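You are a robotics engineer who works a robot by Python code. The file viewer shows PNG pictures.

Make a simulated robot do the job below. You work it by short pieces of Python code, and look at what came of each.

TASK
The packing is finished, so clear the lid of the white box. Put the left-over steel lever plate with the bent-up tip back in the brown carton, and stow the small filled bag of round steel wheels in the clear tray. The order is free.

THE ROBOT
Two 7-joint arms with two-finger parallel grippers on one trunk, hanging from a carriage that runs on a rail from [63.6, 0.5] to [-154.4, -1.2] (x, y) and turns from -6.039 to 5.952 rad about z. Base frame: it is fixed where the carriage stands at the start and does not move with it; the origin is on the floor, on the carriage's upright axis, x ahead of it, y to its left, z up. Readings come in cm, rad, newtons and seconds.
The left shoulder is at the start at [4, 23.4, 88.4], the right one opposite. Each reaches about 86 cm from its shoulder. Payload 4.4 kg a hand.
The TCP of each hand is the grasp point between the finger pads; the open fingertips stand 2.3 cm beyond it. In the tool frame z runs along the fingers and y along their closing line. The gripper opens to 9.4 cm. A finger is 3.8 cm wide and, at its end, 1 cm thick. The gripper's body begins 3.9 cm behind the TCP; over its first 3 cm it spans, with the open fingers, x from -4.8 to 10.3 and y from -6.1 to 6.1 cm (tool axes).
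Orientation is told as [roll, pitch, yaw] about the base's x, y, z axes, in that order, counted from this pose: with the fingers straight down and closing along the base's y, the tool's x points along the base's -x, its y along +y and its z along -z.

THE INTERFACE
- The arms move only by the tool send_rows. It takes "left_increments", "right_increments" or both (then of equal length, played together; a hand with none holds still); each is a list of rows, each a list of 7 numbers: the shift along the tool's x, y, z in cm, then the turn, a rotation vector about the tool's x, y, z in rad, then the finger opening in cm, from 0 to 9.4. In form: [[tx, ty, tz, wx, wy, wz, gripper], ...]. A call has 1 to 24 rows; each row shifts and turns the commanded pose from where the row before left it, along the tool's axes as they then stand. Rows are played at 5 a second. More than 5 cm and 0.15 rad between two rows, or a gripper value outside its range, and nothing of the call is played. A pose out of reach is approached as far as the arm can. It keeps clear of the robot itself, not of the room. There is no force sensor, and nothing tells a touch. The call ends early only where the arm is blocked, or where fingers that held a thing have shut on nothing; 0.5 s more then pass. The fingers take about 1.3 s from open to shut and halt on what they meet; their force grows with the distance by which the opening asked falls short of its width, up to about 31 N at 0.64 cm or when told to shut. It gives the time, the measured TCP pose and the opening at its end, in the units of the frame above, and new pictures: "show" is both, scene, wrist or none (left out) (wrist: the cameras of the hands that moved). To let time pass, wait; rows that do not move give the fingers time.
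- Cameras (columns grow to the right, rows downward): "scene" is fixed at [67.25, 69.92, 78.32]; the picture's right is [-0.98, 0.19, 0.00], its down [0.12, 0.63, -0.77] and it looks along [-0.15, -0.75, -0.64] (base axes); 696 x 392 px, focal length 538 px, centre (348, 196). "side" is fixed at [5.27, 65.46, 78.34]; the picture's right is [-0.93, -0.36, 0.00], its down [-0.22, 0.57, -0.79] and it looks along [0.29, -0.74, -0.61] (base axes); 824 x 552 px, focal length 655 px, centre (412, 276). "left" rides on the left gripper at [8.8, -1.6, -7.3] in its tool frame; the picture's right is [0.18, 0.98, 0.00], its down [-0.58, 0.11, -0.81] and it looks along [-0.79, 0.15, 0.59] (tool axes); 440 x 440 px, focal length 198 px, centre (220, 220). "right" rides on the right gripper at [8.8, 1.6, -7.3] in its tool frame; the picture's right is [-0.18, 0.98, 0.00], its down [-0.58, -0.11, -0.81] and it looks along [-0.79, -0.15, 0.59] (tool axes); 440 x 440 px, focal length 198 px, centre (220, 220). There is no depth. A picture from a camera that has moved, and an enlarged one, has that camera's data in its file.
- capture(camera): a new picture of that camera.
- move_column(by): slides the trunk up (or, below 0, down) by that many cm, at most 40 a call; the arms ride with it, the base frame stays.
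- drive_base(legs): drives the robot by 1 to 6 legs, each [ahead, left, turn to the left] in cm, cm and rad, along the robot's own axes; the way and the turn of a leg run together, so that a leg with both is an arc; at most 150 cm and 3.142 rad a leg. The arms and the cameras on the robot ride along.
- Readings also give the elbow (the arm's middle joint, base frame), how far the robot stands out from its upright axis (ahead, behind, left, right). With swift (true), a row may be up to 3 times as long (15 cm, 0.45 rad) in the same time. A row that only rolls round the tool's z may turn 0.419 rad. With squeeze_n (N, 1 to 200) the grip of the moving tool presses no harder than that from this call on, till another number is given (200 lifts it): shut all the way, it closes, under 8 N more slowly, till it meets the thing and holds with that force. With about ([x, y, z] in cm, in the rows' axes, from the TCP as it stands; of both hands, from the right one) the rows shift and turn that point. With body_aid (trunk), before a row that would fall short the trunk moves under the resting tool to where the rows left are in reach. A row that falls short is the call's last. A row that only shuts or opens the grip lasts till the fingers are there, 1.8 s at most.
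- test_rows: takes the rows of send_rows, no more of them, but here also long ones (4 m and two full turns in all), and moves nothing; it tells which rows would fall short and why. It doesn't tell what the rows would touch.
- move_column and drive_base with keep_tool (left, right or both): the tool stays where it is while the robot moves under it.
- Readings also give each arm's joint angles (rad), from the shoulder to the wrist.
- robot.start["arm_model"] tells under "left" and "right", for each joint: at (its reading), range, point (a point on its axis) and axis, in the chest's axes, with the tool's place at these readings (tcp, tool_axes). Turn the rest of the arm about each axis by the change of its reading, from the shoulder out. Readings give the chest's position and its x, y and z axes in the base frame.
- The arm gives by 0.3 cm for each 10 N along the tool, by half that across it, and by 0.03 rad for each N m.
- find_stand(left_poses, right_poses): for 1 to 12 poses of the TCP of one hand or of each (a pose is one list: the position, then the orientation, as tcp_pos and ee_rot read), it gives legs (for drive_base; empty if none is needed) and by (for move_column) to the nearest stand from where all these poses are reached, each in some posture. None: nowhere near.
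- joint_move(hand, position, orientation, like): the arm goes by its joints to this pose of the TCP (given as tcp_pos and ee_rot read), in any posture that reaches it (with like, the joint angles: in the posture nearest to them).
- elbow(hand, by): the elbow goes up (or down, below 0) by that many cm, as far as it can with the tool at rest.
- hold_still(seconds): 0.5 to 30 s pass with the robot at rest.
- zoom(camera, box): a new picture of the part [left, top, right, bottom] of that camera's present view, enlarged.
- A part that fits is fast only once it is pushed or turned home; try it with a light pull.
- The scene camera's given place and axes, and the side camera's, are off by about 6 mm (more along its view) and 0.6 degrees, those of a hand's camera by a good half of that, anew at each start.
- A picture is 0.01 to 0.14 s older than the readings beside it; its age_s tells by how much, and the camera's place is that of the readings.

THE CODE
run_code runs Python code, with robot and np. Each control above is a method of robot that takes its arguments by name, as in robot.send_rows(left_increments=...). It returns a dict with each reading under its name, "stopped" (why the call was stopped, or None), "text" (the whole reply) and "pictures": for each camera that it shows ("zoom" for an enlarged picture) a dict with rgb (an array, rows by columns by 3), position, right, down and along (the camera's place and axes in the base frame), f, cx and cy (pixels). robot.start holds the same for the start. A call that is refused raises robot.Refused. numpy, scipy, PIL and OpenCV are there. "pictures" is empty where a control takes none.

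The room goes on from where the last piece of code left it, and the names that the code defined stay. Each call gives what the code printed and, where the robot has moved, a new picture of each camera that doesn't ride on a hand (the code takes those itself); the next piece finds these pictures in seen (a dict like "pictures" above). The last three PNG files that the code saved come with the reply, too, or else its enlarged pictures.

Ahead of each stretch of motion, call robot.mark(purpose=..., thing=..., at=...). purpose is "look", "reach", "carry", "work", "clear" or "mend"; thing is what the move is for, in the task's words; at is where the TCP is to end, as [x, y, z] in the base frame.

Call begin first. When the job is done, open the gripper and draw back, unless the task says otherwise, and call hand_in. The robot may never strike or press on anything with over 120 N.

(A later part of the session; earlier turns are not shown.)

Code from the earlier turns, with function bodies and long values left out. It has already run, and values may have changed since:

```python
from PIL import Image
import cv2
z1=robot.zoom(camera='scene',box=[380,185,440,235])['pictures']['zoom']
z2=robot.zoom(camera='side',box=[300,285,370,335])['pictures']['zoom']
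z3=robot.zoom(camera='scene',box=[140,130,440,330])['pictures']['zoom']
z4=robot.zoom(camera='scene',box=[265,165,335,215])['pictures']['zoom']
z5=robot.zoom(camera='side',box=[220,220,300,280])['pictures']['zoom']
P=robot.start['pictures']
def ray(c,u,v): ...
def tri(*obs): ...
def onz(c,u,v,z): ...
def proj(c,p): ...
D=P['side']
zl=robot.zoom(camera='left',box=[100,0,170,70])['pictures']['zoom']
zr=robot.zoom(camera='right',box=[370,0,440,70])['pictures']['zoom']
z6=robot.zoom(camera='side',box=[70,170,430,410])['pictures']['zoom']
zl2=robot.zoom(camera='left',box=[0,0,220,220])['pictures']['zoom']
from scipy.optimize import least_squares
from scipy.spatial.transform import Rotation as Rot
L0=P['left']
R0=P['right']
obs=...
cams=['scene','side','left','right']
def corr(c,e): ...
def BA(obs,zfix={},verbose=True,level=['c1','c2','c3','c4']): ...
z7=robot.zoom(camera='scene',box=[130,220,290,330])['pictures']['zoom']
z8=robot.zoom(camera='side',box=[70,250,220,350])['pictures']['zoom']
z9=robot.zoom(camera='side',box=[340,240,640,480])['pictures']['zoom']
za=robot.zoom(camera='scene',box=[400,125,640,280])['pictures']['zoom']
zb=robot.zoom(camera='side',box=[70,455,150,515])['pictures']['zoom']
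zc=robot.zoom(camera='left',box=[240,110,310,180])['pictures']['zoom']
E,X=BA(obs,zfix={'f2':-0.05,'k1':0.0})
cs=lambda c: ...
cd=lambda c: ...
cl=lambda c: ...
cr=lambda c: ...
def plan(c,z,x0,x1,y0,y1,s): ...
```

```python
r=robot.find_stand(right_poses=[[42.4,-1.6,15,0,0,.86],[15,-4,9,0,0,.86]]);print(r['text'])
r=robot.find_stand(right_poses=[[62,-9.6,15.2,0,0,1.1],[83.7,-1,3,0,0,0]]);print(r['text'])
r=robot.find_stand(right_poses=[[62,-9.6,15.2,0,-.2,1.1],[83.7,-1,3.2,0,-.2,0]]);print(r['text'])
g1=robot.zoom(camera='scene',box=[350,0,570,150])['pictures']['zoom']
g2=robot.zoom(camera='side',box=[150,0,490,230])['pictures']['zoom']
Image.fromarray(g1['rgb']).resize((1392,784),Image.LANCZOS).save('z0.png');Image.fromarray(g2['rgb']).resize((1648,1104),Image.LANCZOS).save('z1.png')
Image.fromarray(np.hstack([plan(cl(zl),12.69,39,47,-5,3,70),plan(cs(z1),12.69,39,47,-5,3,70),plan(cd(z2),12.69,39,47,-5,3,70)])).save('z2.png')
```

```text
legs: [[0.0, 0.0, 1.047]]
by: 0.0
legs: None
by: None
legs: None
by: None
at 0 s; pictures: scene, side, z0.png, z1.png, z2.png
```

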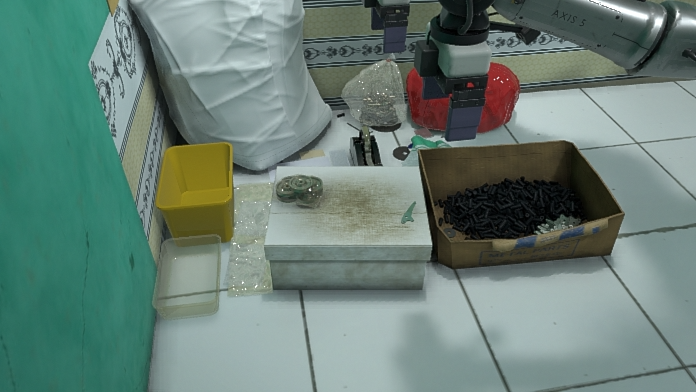

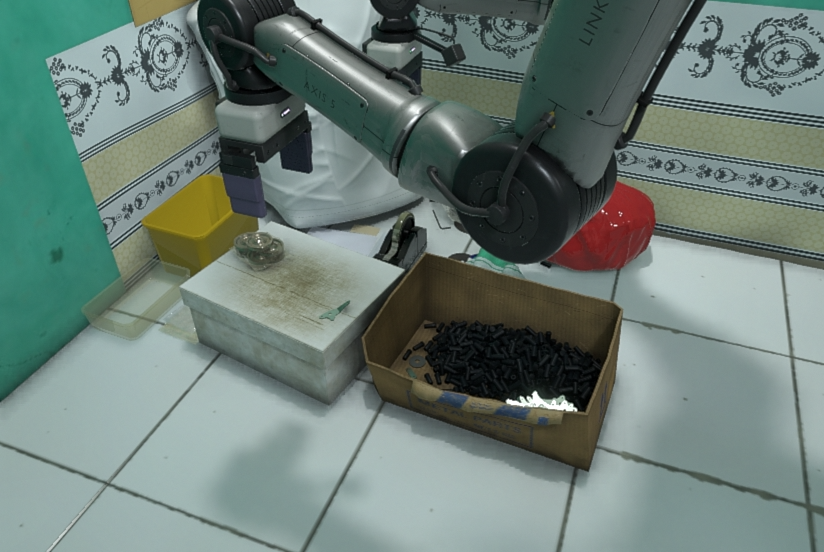

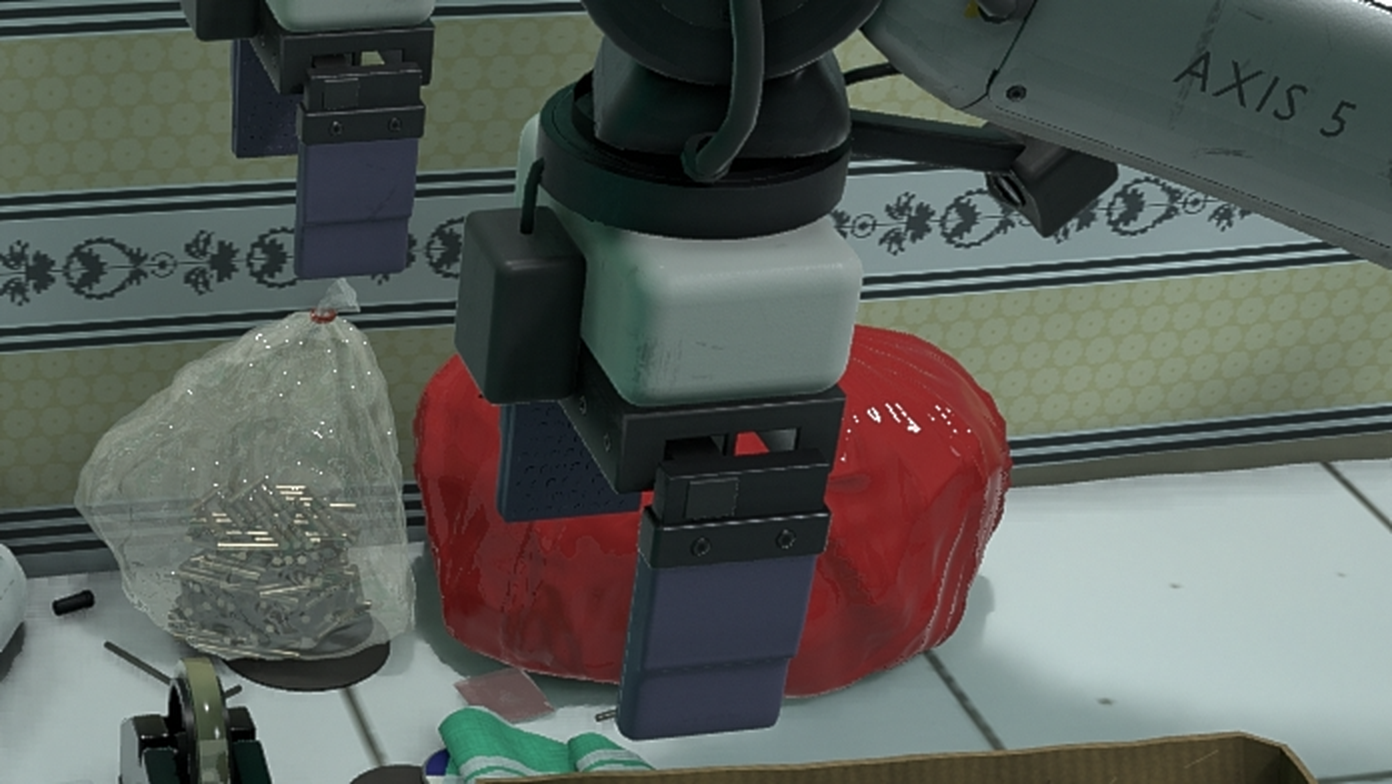

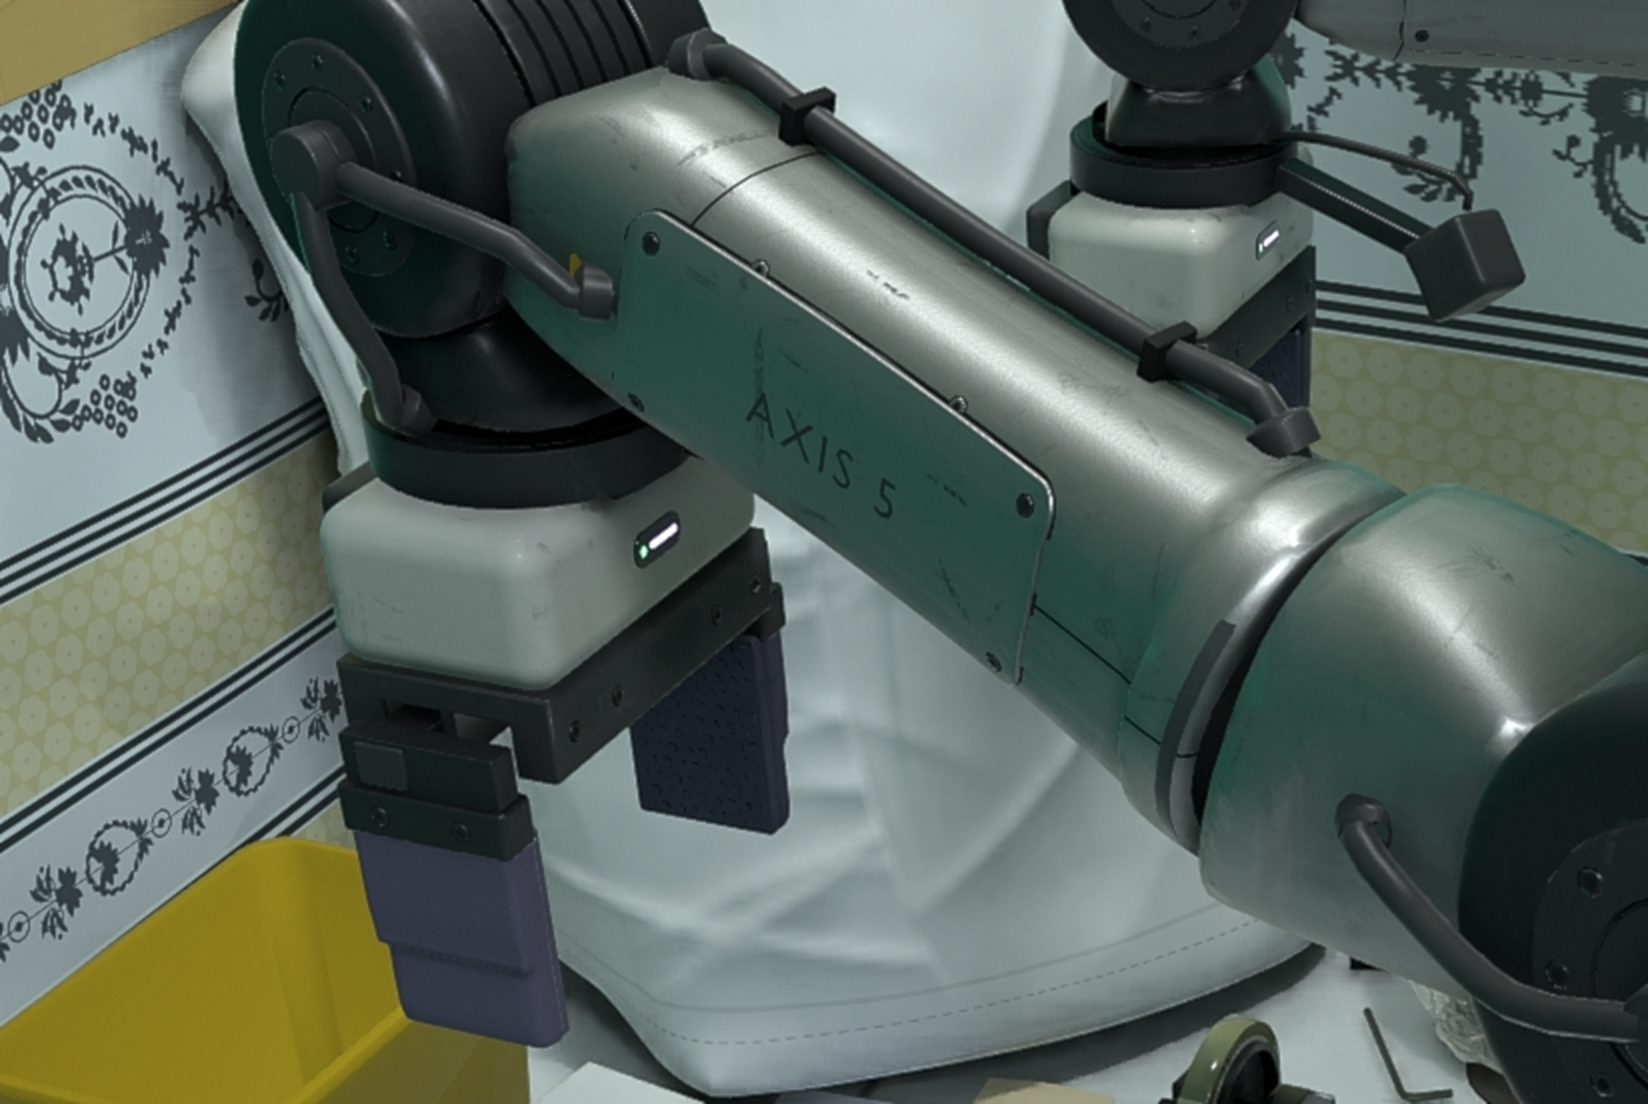

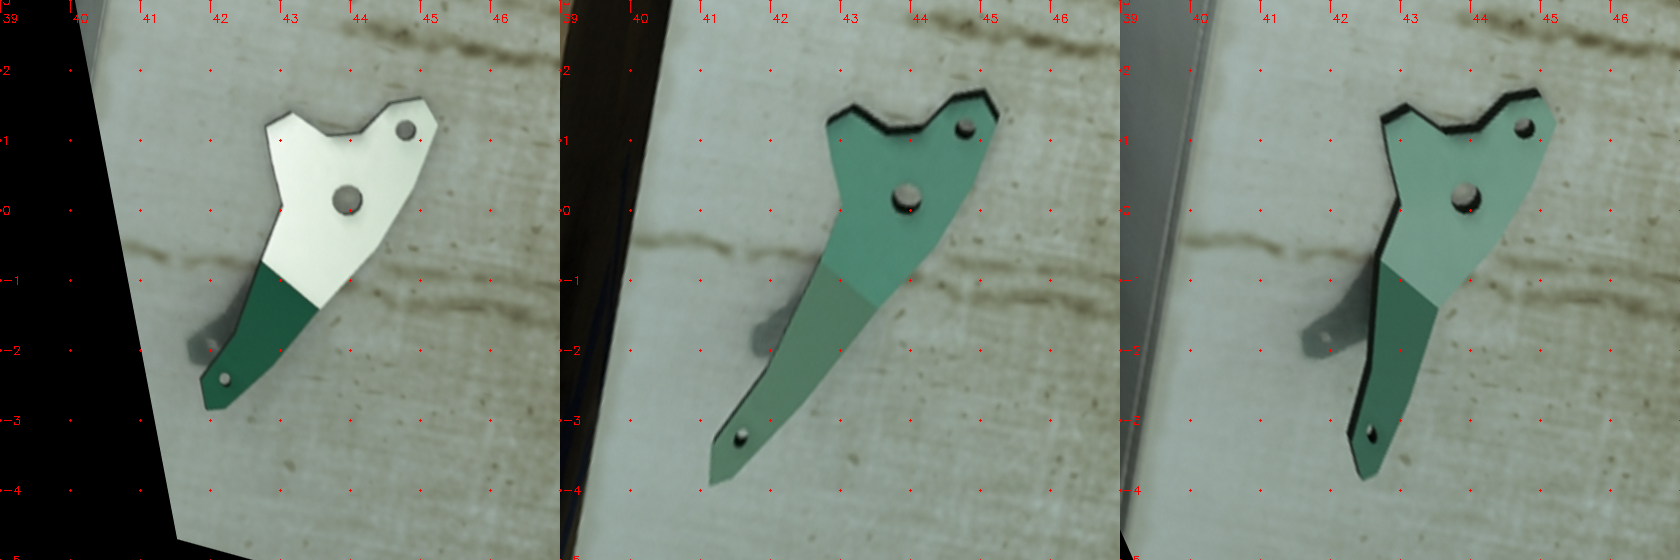

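```python
import time
for hand in ('right','left'):
    for pose in ([83.7,-1,3,0,0,0],[83.7,-1,4,0,0,0],[83.7,-1,6,0,0,0],[83.7,-1,3.5,0,-.25,0],[83.7,-1,3.5,0,-.45,0],[83.7,-1,12,0,0,0],[62,-9.6,15.2,0,0,1.1],[62,-9.6,15.2,0,0,-.47]):
        t=time.time();r=robot.find_stand(**{hand+'_poses':[pose]});print(hand,pose,r['text'].replace('\n',' '),round(time.time()-t,1))
w1=robot.zoom(camera='side',box=[0,0,300,200])['pictures']['zoom']
w2=robot.zoom(camera='scene',box=[40,0,360,180])['pictures']['zoom']
Image.fromarray(w1['rgb']).save('z0.png');Image.fromarray(w2['rgb']).save('z1.png')
```

```text
right [83.7, -1, 3, 0, 0, 0] legs: None by: None 0.3
right [83.7, -1, 4, 0, 0, 0] legs: None by: None 0.2
right [83.7, -1, 6, 0, 0, 0] legs: [[59.23, 0.47, 0.0], [0.0, 0.0, 1.047]] by: 0.0 0.2
right [83.7, -1, 3.5, 0, -0.25, 0] legs: None by: None 0.2
right [83.7, -1, 3.5, 0, -0.45, 0] legs: None by: None 0.2
right [83.7, -1, 12, 0, 0, 0] legs: [[53.09, 0.42, 0.0], [0.0, 0.0, 1.047]] by: 0.0 0.2
right [62, -9.6, 15.2, 0, 0, 1.1] legs: [[51.73, 0.41, 0.0]] by: 0.0 0.2
right [62, -9.6, 15.2, 0, 0, -0.47] legs: [[51.73, 0.41, 0.0]] by: 0.0 0.2
left [83.7, -1, 3, 0, 0, 0] legs: None by: None 0.2
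left [83.7, -1, 4, 0, 0, 0] legs: None by: None 0.2
left [83.7, -1, 6, 0, 0, 0] legs: [[53.09, 0.42, 0.0], [0.0, 0.0, -1.571]] by: 0.0 0.2
left [83.7, -1, 3.5, 0, -0.25, 0] legs: None by: None 0.2
left [83.7, -1, 3.5, 0, -0.45, 0] legs: None by: None 0.2
left [83.7, -1, 12, 0, 0, 0] legs: [[53.09, 0.42, 0.0], [0.0, 0.0, -1.047]] by: 0.0 0.2
left [62, -9.6, 15.2, 0, 0, 1.1] legs: [[29.23, 0.23, 0.0], [0.0, 0.0, -1.571]] by: 0.0 0.2
left [62, -9.6, 15.2, 0, 0, -0.47] legs: [[29.23, 0.23, 0.0], [0.0, 0.0, -1.571]] by: 0.0 0.2
at 0 s; pictures: scene, side, z0.png, z1.png
```

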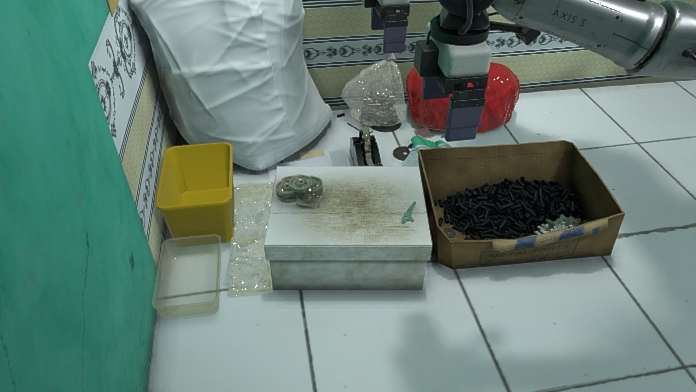

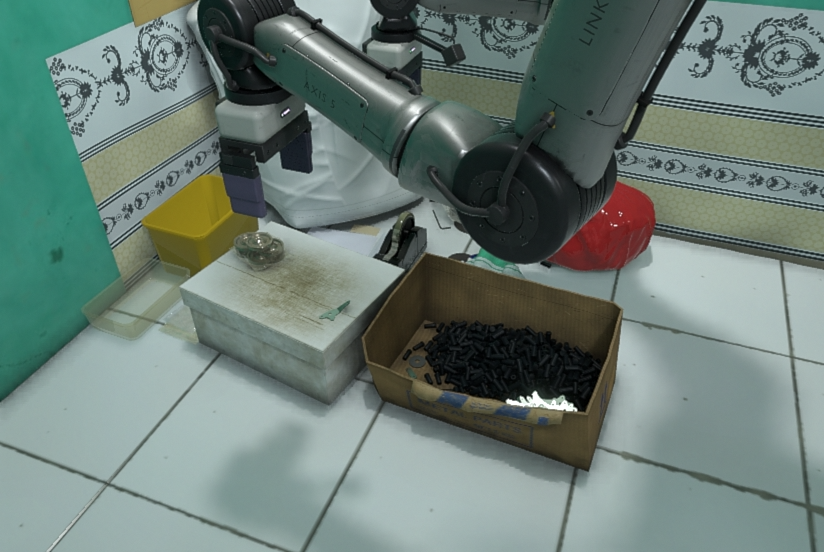

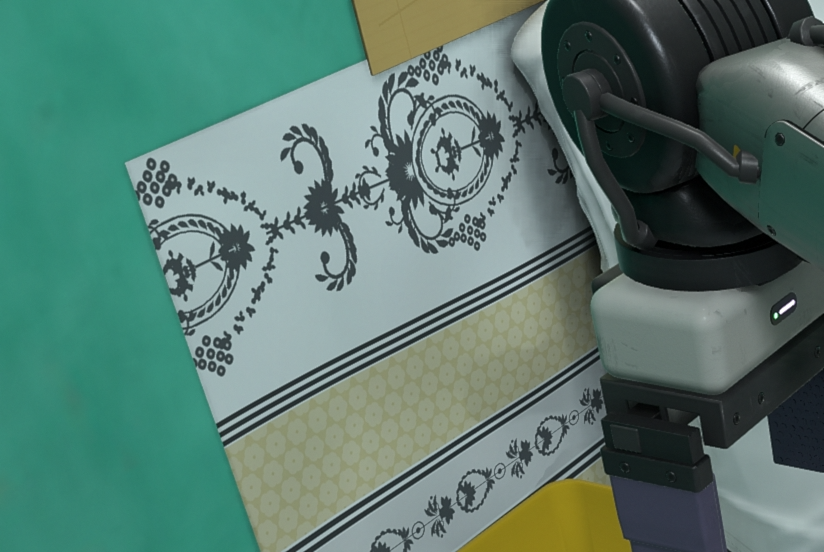

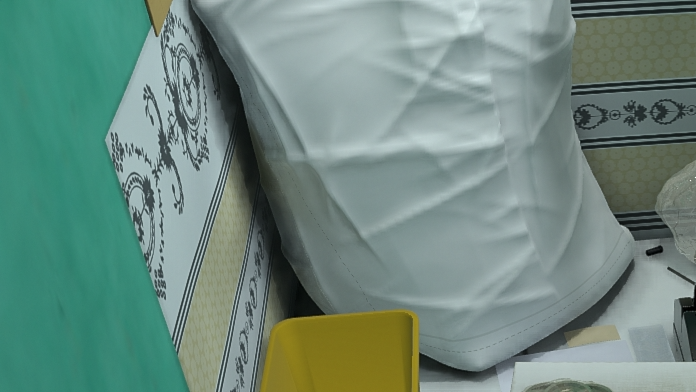

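```python
R00=np.diag([-1.,1,-1])
def Rm(rpy):return Rot.from_euler('xyz',rpy).as_matrix()@R00
state=robot.start
def pose(st,h='right'):return np.array(st[h+'_tcp_pos'],float),Rm(st[h+'_ee_rot'])
def rows_from(p,R,seq):
    rows=[]
    for q,Q,g in seq:
        rows.append([*(R.T@(q-p)),*Rot.from_matrix(R.T@Q).as_rotvec(),float(g)]);p,R=q,Q
    return [[float(a) for a in r] for r in rows]
def torobot(p,rpy,cx,th):
    Z=Rot.from_euler('z',-th).as_matrix();return Z@(np.array(p,float)-[cx,cx*.008,0]),Z@Rm(rpy)
p,R=pose(state)
for cx,th in ((53,1.22),(55,1.05),(50,1.4)):
  for z in (3,5.1):
    seq=[(*torobot([62,-9.6,15.2],[0,0,1.1],cx,th),9),(*torobot([83.7,-1,22],[0,0,0],cx,th),9),(*torobot([83.7,-1,z],[0,0,0],cx,th),9)]
    r=robot.test_rows(right_increments=rows_from(p,R,seq));print(cx,th,z,r['text'])
print('sack foot',onz(cs(w2),476,371,0),onz(cs(w2),634,262,0),tri((cs(w2),476,371),(cd(g2),712/2,1095/2)))
print('sack ear',tri((cs(w2),189,0),(cd(w1),513,55)))
print('wall paper corner',tri((cs(w2),105,137),(cd(w1),124,163)),'board',tri((cs(w2),157,36),(cd(w1),372,75)))
# fingertip check with corrected cameras
print('left near fingertip outer corners',tri((cs(g1),628/2,740/2),(cd(g2),406/2,1020/2)),tri((cs(g1),778/2,726/2),(cd(g2),541/2,1047/2)))
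print('wrist housing',onz(cd(g2),235/2,90/2,58.4))
Image.fromarray(np.vstack([np.hstack([plan(cs(za),h,0,40,-22,8,18),plan(cd(z9),h,0,40,-22,8,18)]) for h in (6,12.4)])).save('z0.png')
```

```text
53 1.22 3 every row is in reach
53 1.22 5.1 every row is in reach
55 1.05 3 every row is in reach
55 1.05 5.1 every row is in reach
50 1.4 3 every row is in reach
50 1.4 5.1 every row is in reach
sack foot [ 69.87 -35.38   0.  ] [ 49.4  -54.58   0.  ] (array([ 69.82, -33.65,   1.23]), [0.04, 0.04])
sack ear (array([ 90.  , -36.88,  41.17]), [0.15, 0.15])
wall paper corner (array([90.04, -4.08, 44.44]), [0.01, 0.01]) board (array([ 90.09, -23.55,  43.42]), [0.05, 0.05])
left near fingertip outer corners (array([45.13, 16.42, 40.12]), [0.02, 0.02]) (array([41.48, 16.6 , 40.29]), [0.08, 0.08])
wrist housing [49.71 10.32 58.4 ]
at 0 s; pictures: scene, side, z0.png
```

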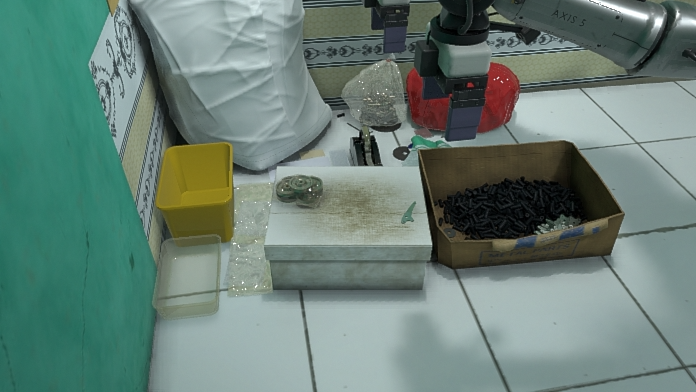

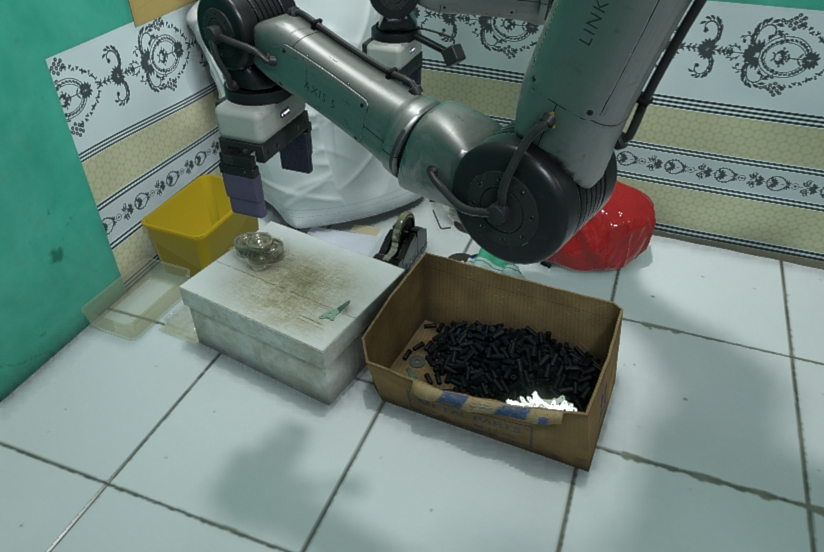

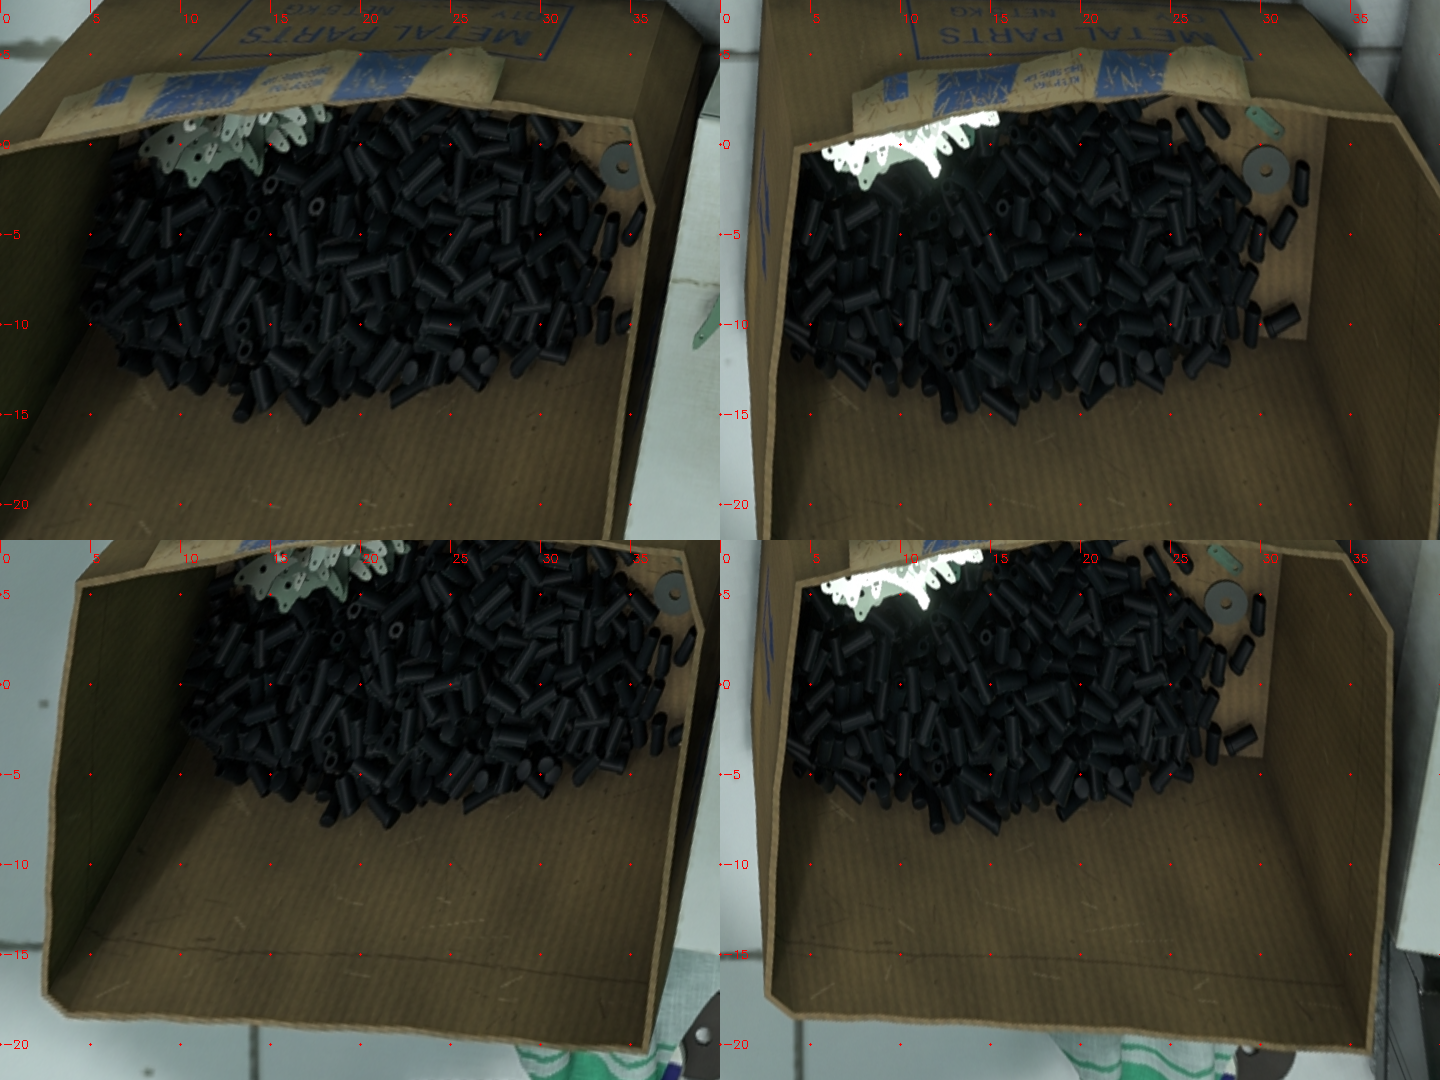

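```python
p,R=pose(state)
seq=[(*torobot([42.6,-1.9,20],[0,0,1.0],0,.55),3.5),(*torobot([42.6,-1.9,14.9],[0,0,1.0],0,.55),3.5),(*torobot([40,-2,21],[0,0,1.0],0,.55),3.5),(*torobot([14,-2,19],[0,0,1.0],0,.55),3.5),(*torobot([13,-2,9],[0,0,1.0],0,.55),3.5)]
t=robot.test_rows(right_increments=rows_from(p,R,seq));print(t['text'])
if 'every row' in t['text']:
    robot.mark(purpose='reach',thing='steel lever plate',at=[42.6,-1.9,15.0])
    state=robot.drive_base(legs=[[0,0,0.55]]);print(state['text'])
    r1=robot.capture(camera='right')['pictures']['right']
    Image.fromarray(r1['rgb']).resize((880,880),Image.LANCZOS).save('z0.png')
```

```text
every row is in reach
t: 2.1
left_tcp_pos: [30.76, 32.67, 42.23]
left_ee_rot: [0.0, 0.0, 0.574]
left_width: 9.39
left_joint angles: [0.159, -0.065, -0.291, 1.693, -0.016, -1.864, 0.293]
left_elbow: [-0.15, 23.93, 52.12]
right_tcp_pos: [49.93, 2.64, 37.47]
right_ee_rot: [-0.001, 0.0, 0.574]
right_width: 9.38
right_joint angles: [0.162, 0.372, -0.389, 1.641, 0.405, -1.648, 0.387]
right_elbow: [30.22, -23.54, 54.13]
trunk travel left (down, up): [-2.1, 74.9]
robot x, y, heading: [-0.31, -0.0, 0.577]
stands out: [48.3, 9.4, 29.5, 43.6]
chest position: [0.02, -0.01, 88.49]
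chest axes: [[0.84, 0.5426, -0.0001], [-0.5426, 0.84, -0.0004], [-0.0002, 0.0004, 1.0]]
at 2 s; pictures: scene, side, z0.png
```

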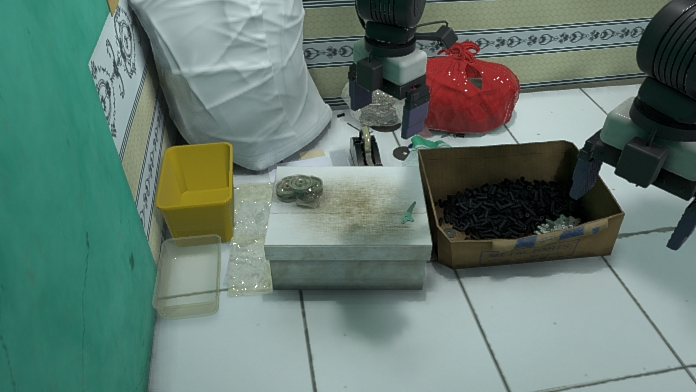

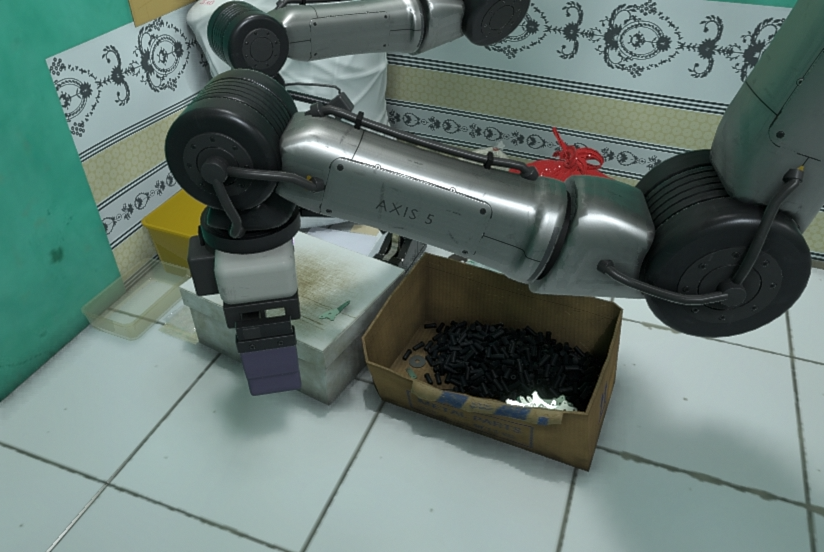

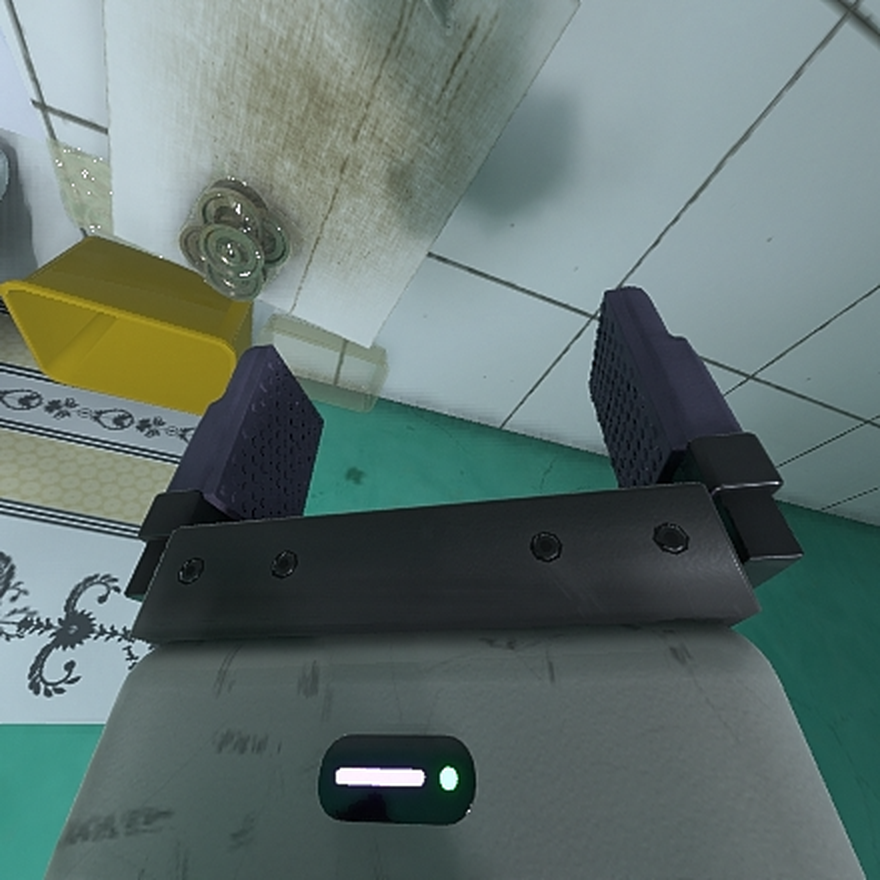

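```python
rb1=robot.zoom(camera='right',box=[75,80,160,165])['pictures']['zoom']
rc1=robot.zoom(camera='right',box=[130,130,210,210])['pictures']['zoom']
st1=state
from scipy.interpolate import PchipInterpolator
def path(st,wps,step=3.0,astep=.1,h='right',n=None,g0=None):
    """wps: list of (pos, rpy, grip); smooth eased path from the measured pose"""
    K=[np.r_[st[h+'_tcp_pos'],st[h+'_ee_rot'],st[h+'_width'] if g0 is None else g0]]+[np.r_[a,b,g] for a,b,g in wps]
    K=np.array(K,float)
    d=[max(np.linalg.norm(b[:3]-a[:3])/step,np.linalg.norm(b[3:6]-a[3:6])/astep,1e-3) for a,b in zip(K,K[1:])]
    s=np.r_[0,np.cumsum(d)];f=PchipInterpolator(s,K)
    n=n or max(2,int(np.ceil(s[-1]*1.2)))
    u=np.arange(1,n+1)/n;u=.4*u+.6*(3*u**2-2*u**3)
    Q=f(u*s[-1]);seq=[(q[:3],Rm(q[3:6]),min(9.4,max(0,q[6]))) for q in Q]
    rows=rows_from(*pose(st,h),seq);A=np.array(rows)
    print('rows',n,'max step',np.linalg.norm(A[:,:3],axis=1).max().round(2),np.linalg.norm(A[:,3:6],axis=1).max().round(3))
    return rows
def brief(s):print({k:s[k] for k in('stopped','t','right_tcp_pos','right_ee_rot','right_width','right_elbow','right_joint angles','chest position')})
rows=path(state,[([42.6,-1.9,19.0],[0,0,1.0],3.4)])
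state=robot.send_rows(right_increments=rows,show='wrist');brief(state)
st2=state;r2=state['pictures']['right']
u,v=proj(cr(r2),[43.1,-1,13]);print(u,v)
rz2=robot.zoom(camera='right',box=[int(u-50),int(v-50),int(u+50),int(v+50)])['pictures']['zoom']
Image.fromarray(np.hstack([r2['rgb'],rz2['rgb']])).resize((1760,880),Image.LANCZOS).save('z0.png')
Image.fromarray(np.hstack([rb1['rgb'],rc1['rgb']])).resize((1760,880),Image.LANCZOS).save('z1.png')
sz2=robot.zoom(camera='scene',box=[355,165,475,233])['pictures']['zoom']
dz2=robot.zoom(camera='side',box=[280,250,400,330])['pictures']['zoom']
im=np.zeros((552,696+824,3),'u1');im[:392,:696]=sz2['rgb'];im[:,696:]=dz2['rgb'];Image.fromarray(im).save('z2.png')
for n in('big','end','tiph','ba','bb'):print(n,(proj(cr(rz2),X[n])*2+[880,0]).round())
```

```text
rows 9 max step 2.94 0.061
{'stopped': None, 't': 4.4, 'right_tcp_pos': [42.38, -1.64, 18.96], 'right_ee_rot': [0.004, 0.002, 1.002], 'right_width': 3.43, 'right_elbow': [26.45, -23.91, 52.6], 'right_joint angles': [0.07, 0.344, -0.585, 1.196, 0.372, -1.091, -0.012], 'chest position': [-0.01, 0.04, 88.49]}
220.51327489742687 164.08902089077577
big [1342.  537.]
end [1348.  631.]
tiph [1332.  345.]
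ba [1261.  421.]
bb [1373.  415.]
at 4 s; pictures: scene, side, z0.png, z1.png, z2.png
```

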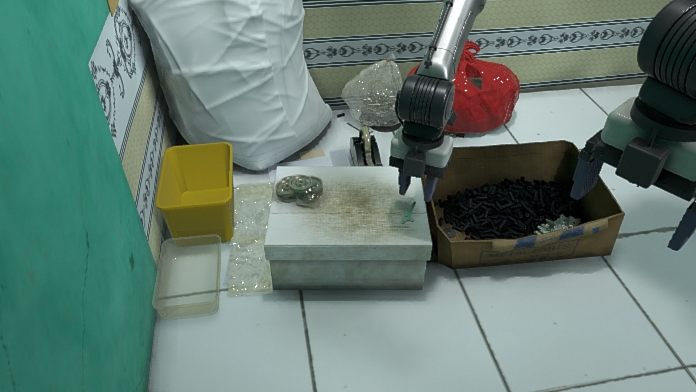

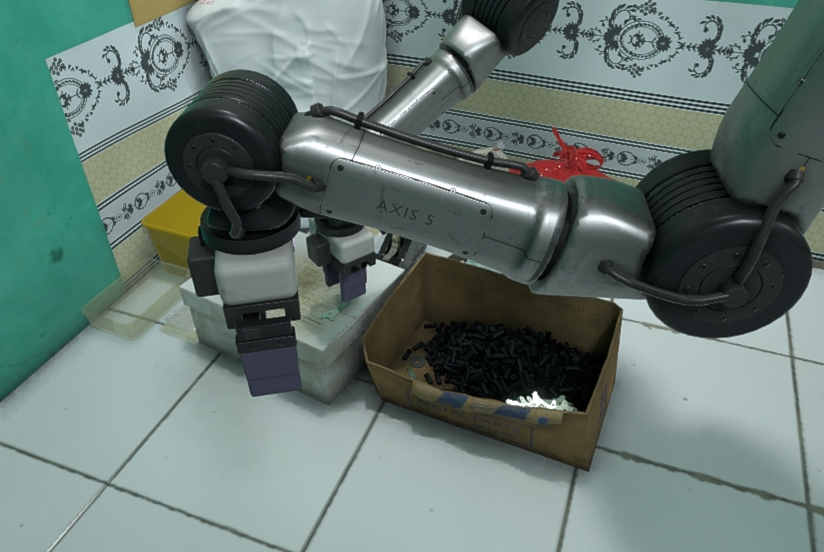

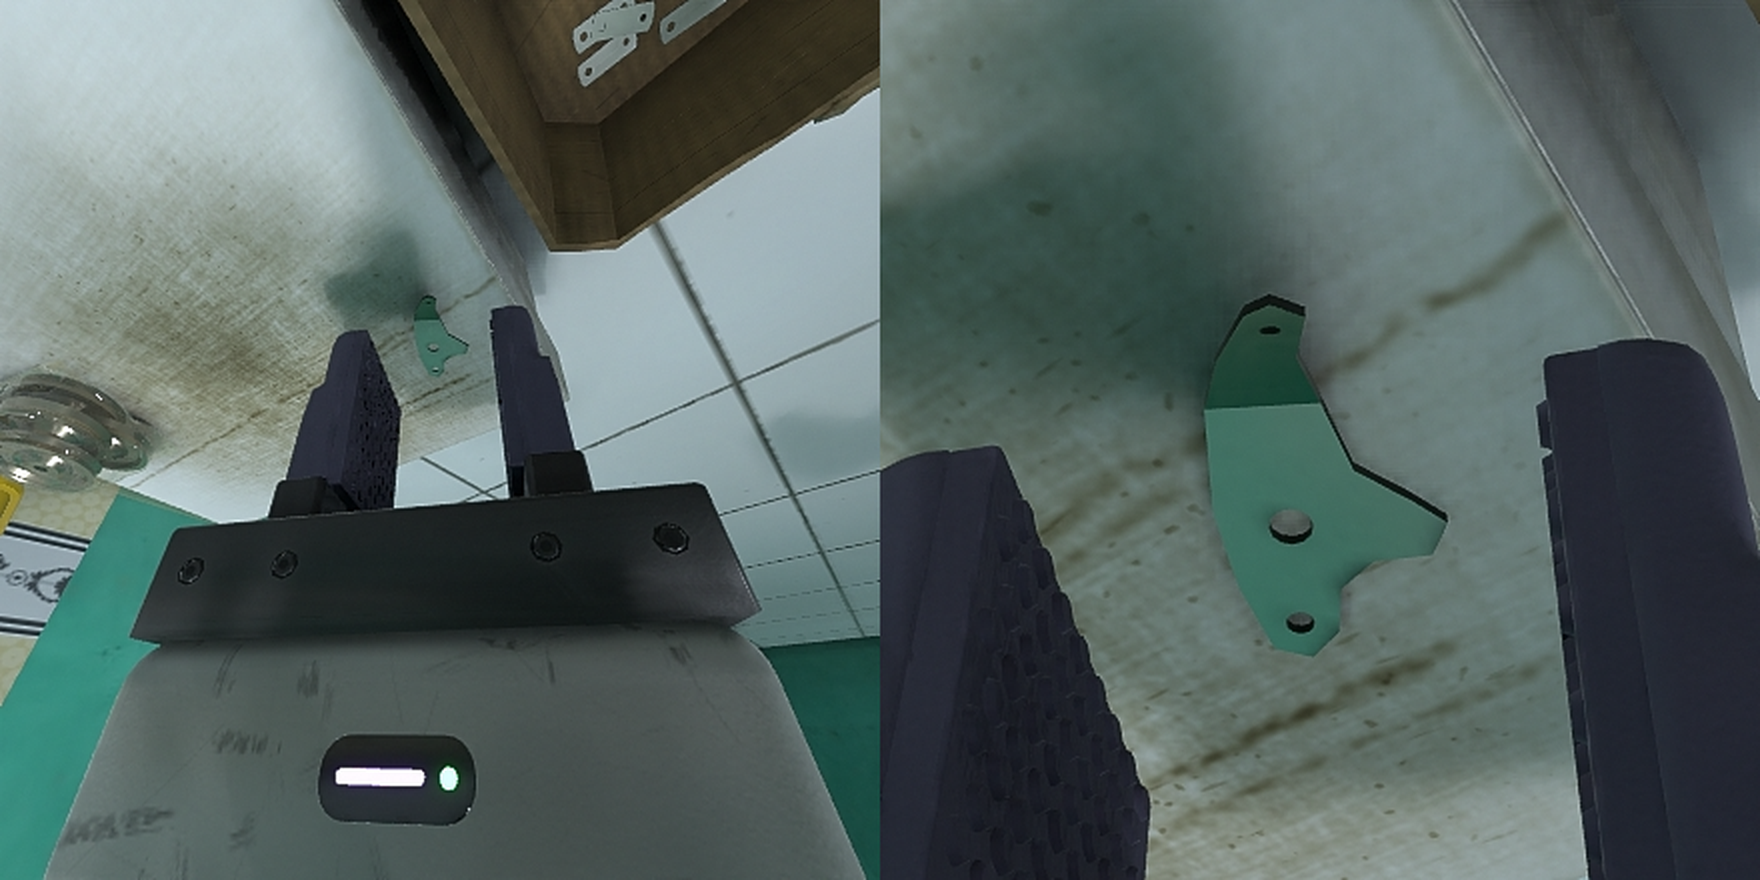

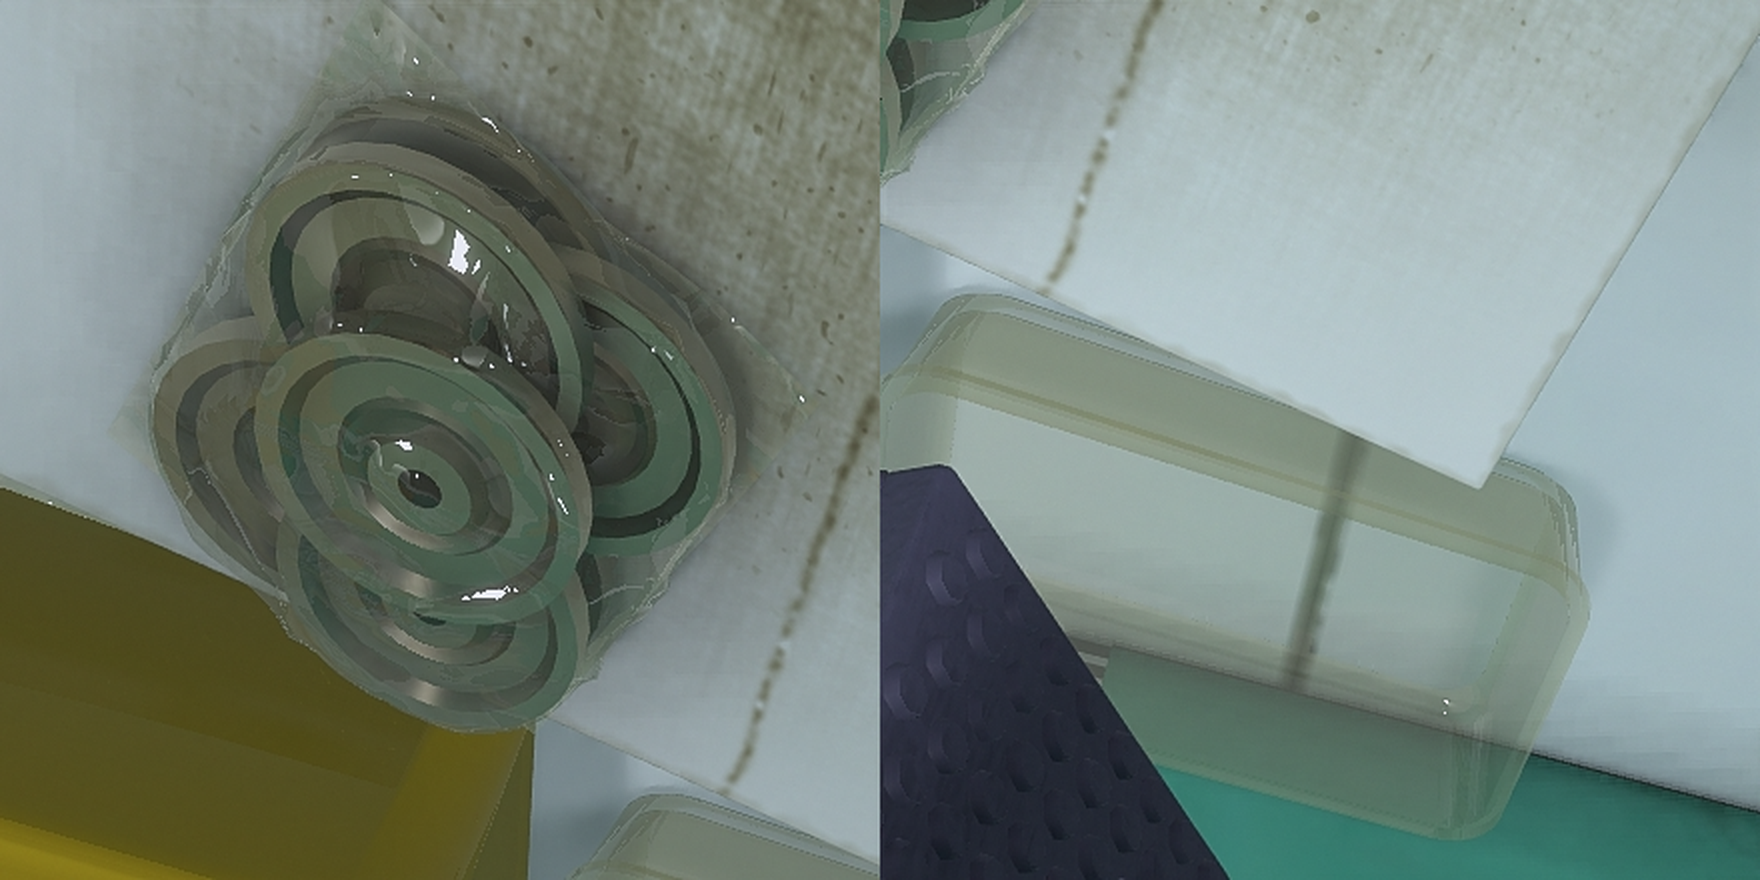

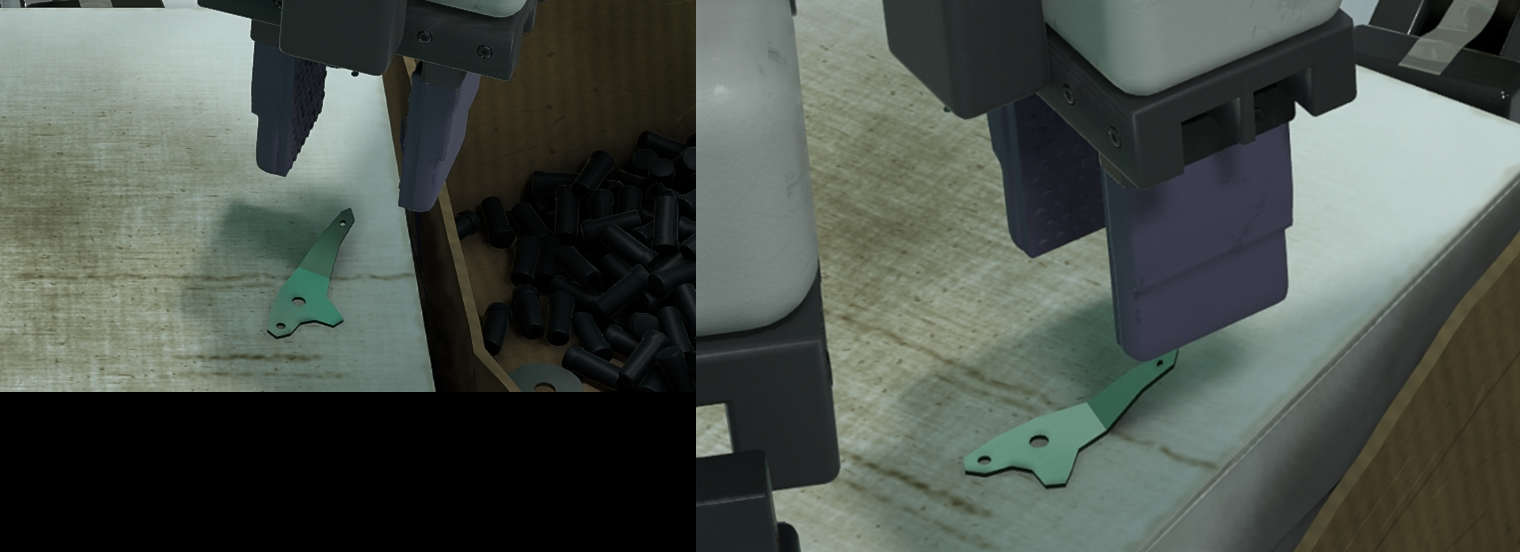

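```python
p,R=pose(st2);w=st2['right_width']/2
a,ea=tri((cs(sz2),286,177),(cd(dz2),335,258));b,eb=tri((cs(sz2),399,206),(cd(dz2),422,345))
print(a,ea,b,eb,np.linalg.norm(a-b))
print('expected',(p+R@[-1.9,-w,2.3]).round(2),(p+R@[-1.9,w,2.3]).round(2))
print('plate big hole',tri((cs(sz2),298.5,300),(cd(dz2),343,441)))
for c in (rz2,cr(rz2)):
    print('finger px',proj(c,p+R@[1.9,-w,2.3]).round(1),proj(c,p+R@[1.9,w,2.3]).round(1),'seen (59,223),(333,178)')
print('cam in tool',R.T@(rz2['position']-p),R.T@rz2['along'],R.T@rz2['right'])
p0,R0_=pose(robot.start);print('cam in tool at start',R0_.T@(zr['position']-p0),R0_.T@zr['along'],R0_.T@zr['right'])
px={'big':(1291,525),'end':(1300,622),'tiph':(1270,332),'ba':(1205,409),'bb':(1321,403)}
for n,(u,v) in px.items():
    print(n,X[n].round(2),onz(rz2,(u-880)/2,v/2,X[n][2]),onz(cr(rz2),(u-880)/2,v/2,X[n][2]))
print('bagtop',proj(cr(rb1),X['bagtop'])*2,proj(rb1,X['bagtop'])*2,'seen 419,489')
print('c2',proj(cr(rc1),X['c2'])*2+[880,0],proj(rc1,X['c2'])*2+[880,0],'seen 1481,489')
f1=robot.zoom(camera='scene',box=[392,183,442,228])['pictures']['zoom']
f2=robot.zoom(camera='side',box=[310,275,380,325])['pictures']['zoom']
f3=robot.zoom(camera='right',box=[130,130,300,300])['pictures']['zoom']
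Image.fromarray(f1['rgb']).resize((1392,784),Image.LANCZOS).save('z0.png');Image.fromarray(f2['rgb']).resize((1648,1104),Image.LANCZOS).save('z1.png');Image.fromarray(f3['rgb']).resize((1320,1320),Image.LANCZOS).save('z2.png')
```

```text
[44.36 -0.99 16.88] [0.01, 0.01] [41.32  0.92 16.85] [0.01, 0.01] 3.5903481725314603
expected [44.84 -0.96 16.65] [41.95  0.89 16.66]
plate big hole (array([43.94,  0.14, 12.7 ]), [0.02, 0.02])
finger px [ 62.5 220.5] [314.5 181. ] seen (59,223),(333,178)
finger px [ 82.6 238.5] [330.2 200.5] seen (59,223),(333,178)
cam in tool [ 8.92983855  1.79585737 -7.38503079] [-0.79236988 -0.14924684  0.59142419] [-0.1839304   0.9829347   0.00166388]
cam in tool at start [ 8.74  1.72 -7.4 ] [-0.7919 -0.1485  0.5923] [-1.844e-01  9.829e-01 -1.000e-04]
big [43.95  0.15 12.69] [44.25  0.1  12.69] [44.21 -0.31 12.69]
end [44.78  1.15 12.7 ] [45.09  1.12 12.7 ] [45.06  0.7  12.7 ]
tiph [41.99 -2.08 13.75] [42.32 -2.14 13.75] [42.28 -2.53 13.75]
ba [43.55 -1.4  12.68] [43.87 -1.45 12.68] [43.84 -1.86 12.68]
bb [42.73 -0.73 12.7 ] [43.03 -0.76 12.7 ] [42.99 -1.16 12.7 ]
bagtop [449.51686068 488.34120964] [417.1055011  463.13229508] seen 419,489
c2 [1500.65743908  481.85588064] [1480.02856294  465.15431089] seen 1481,489
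at 4 s; pictures: z0.png, z1.png, z2.png
```

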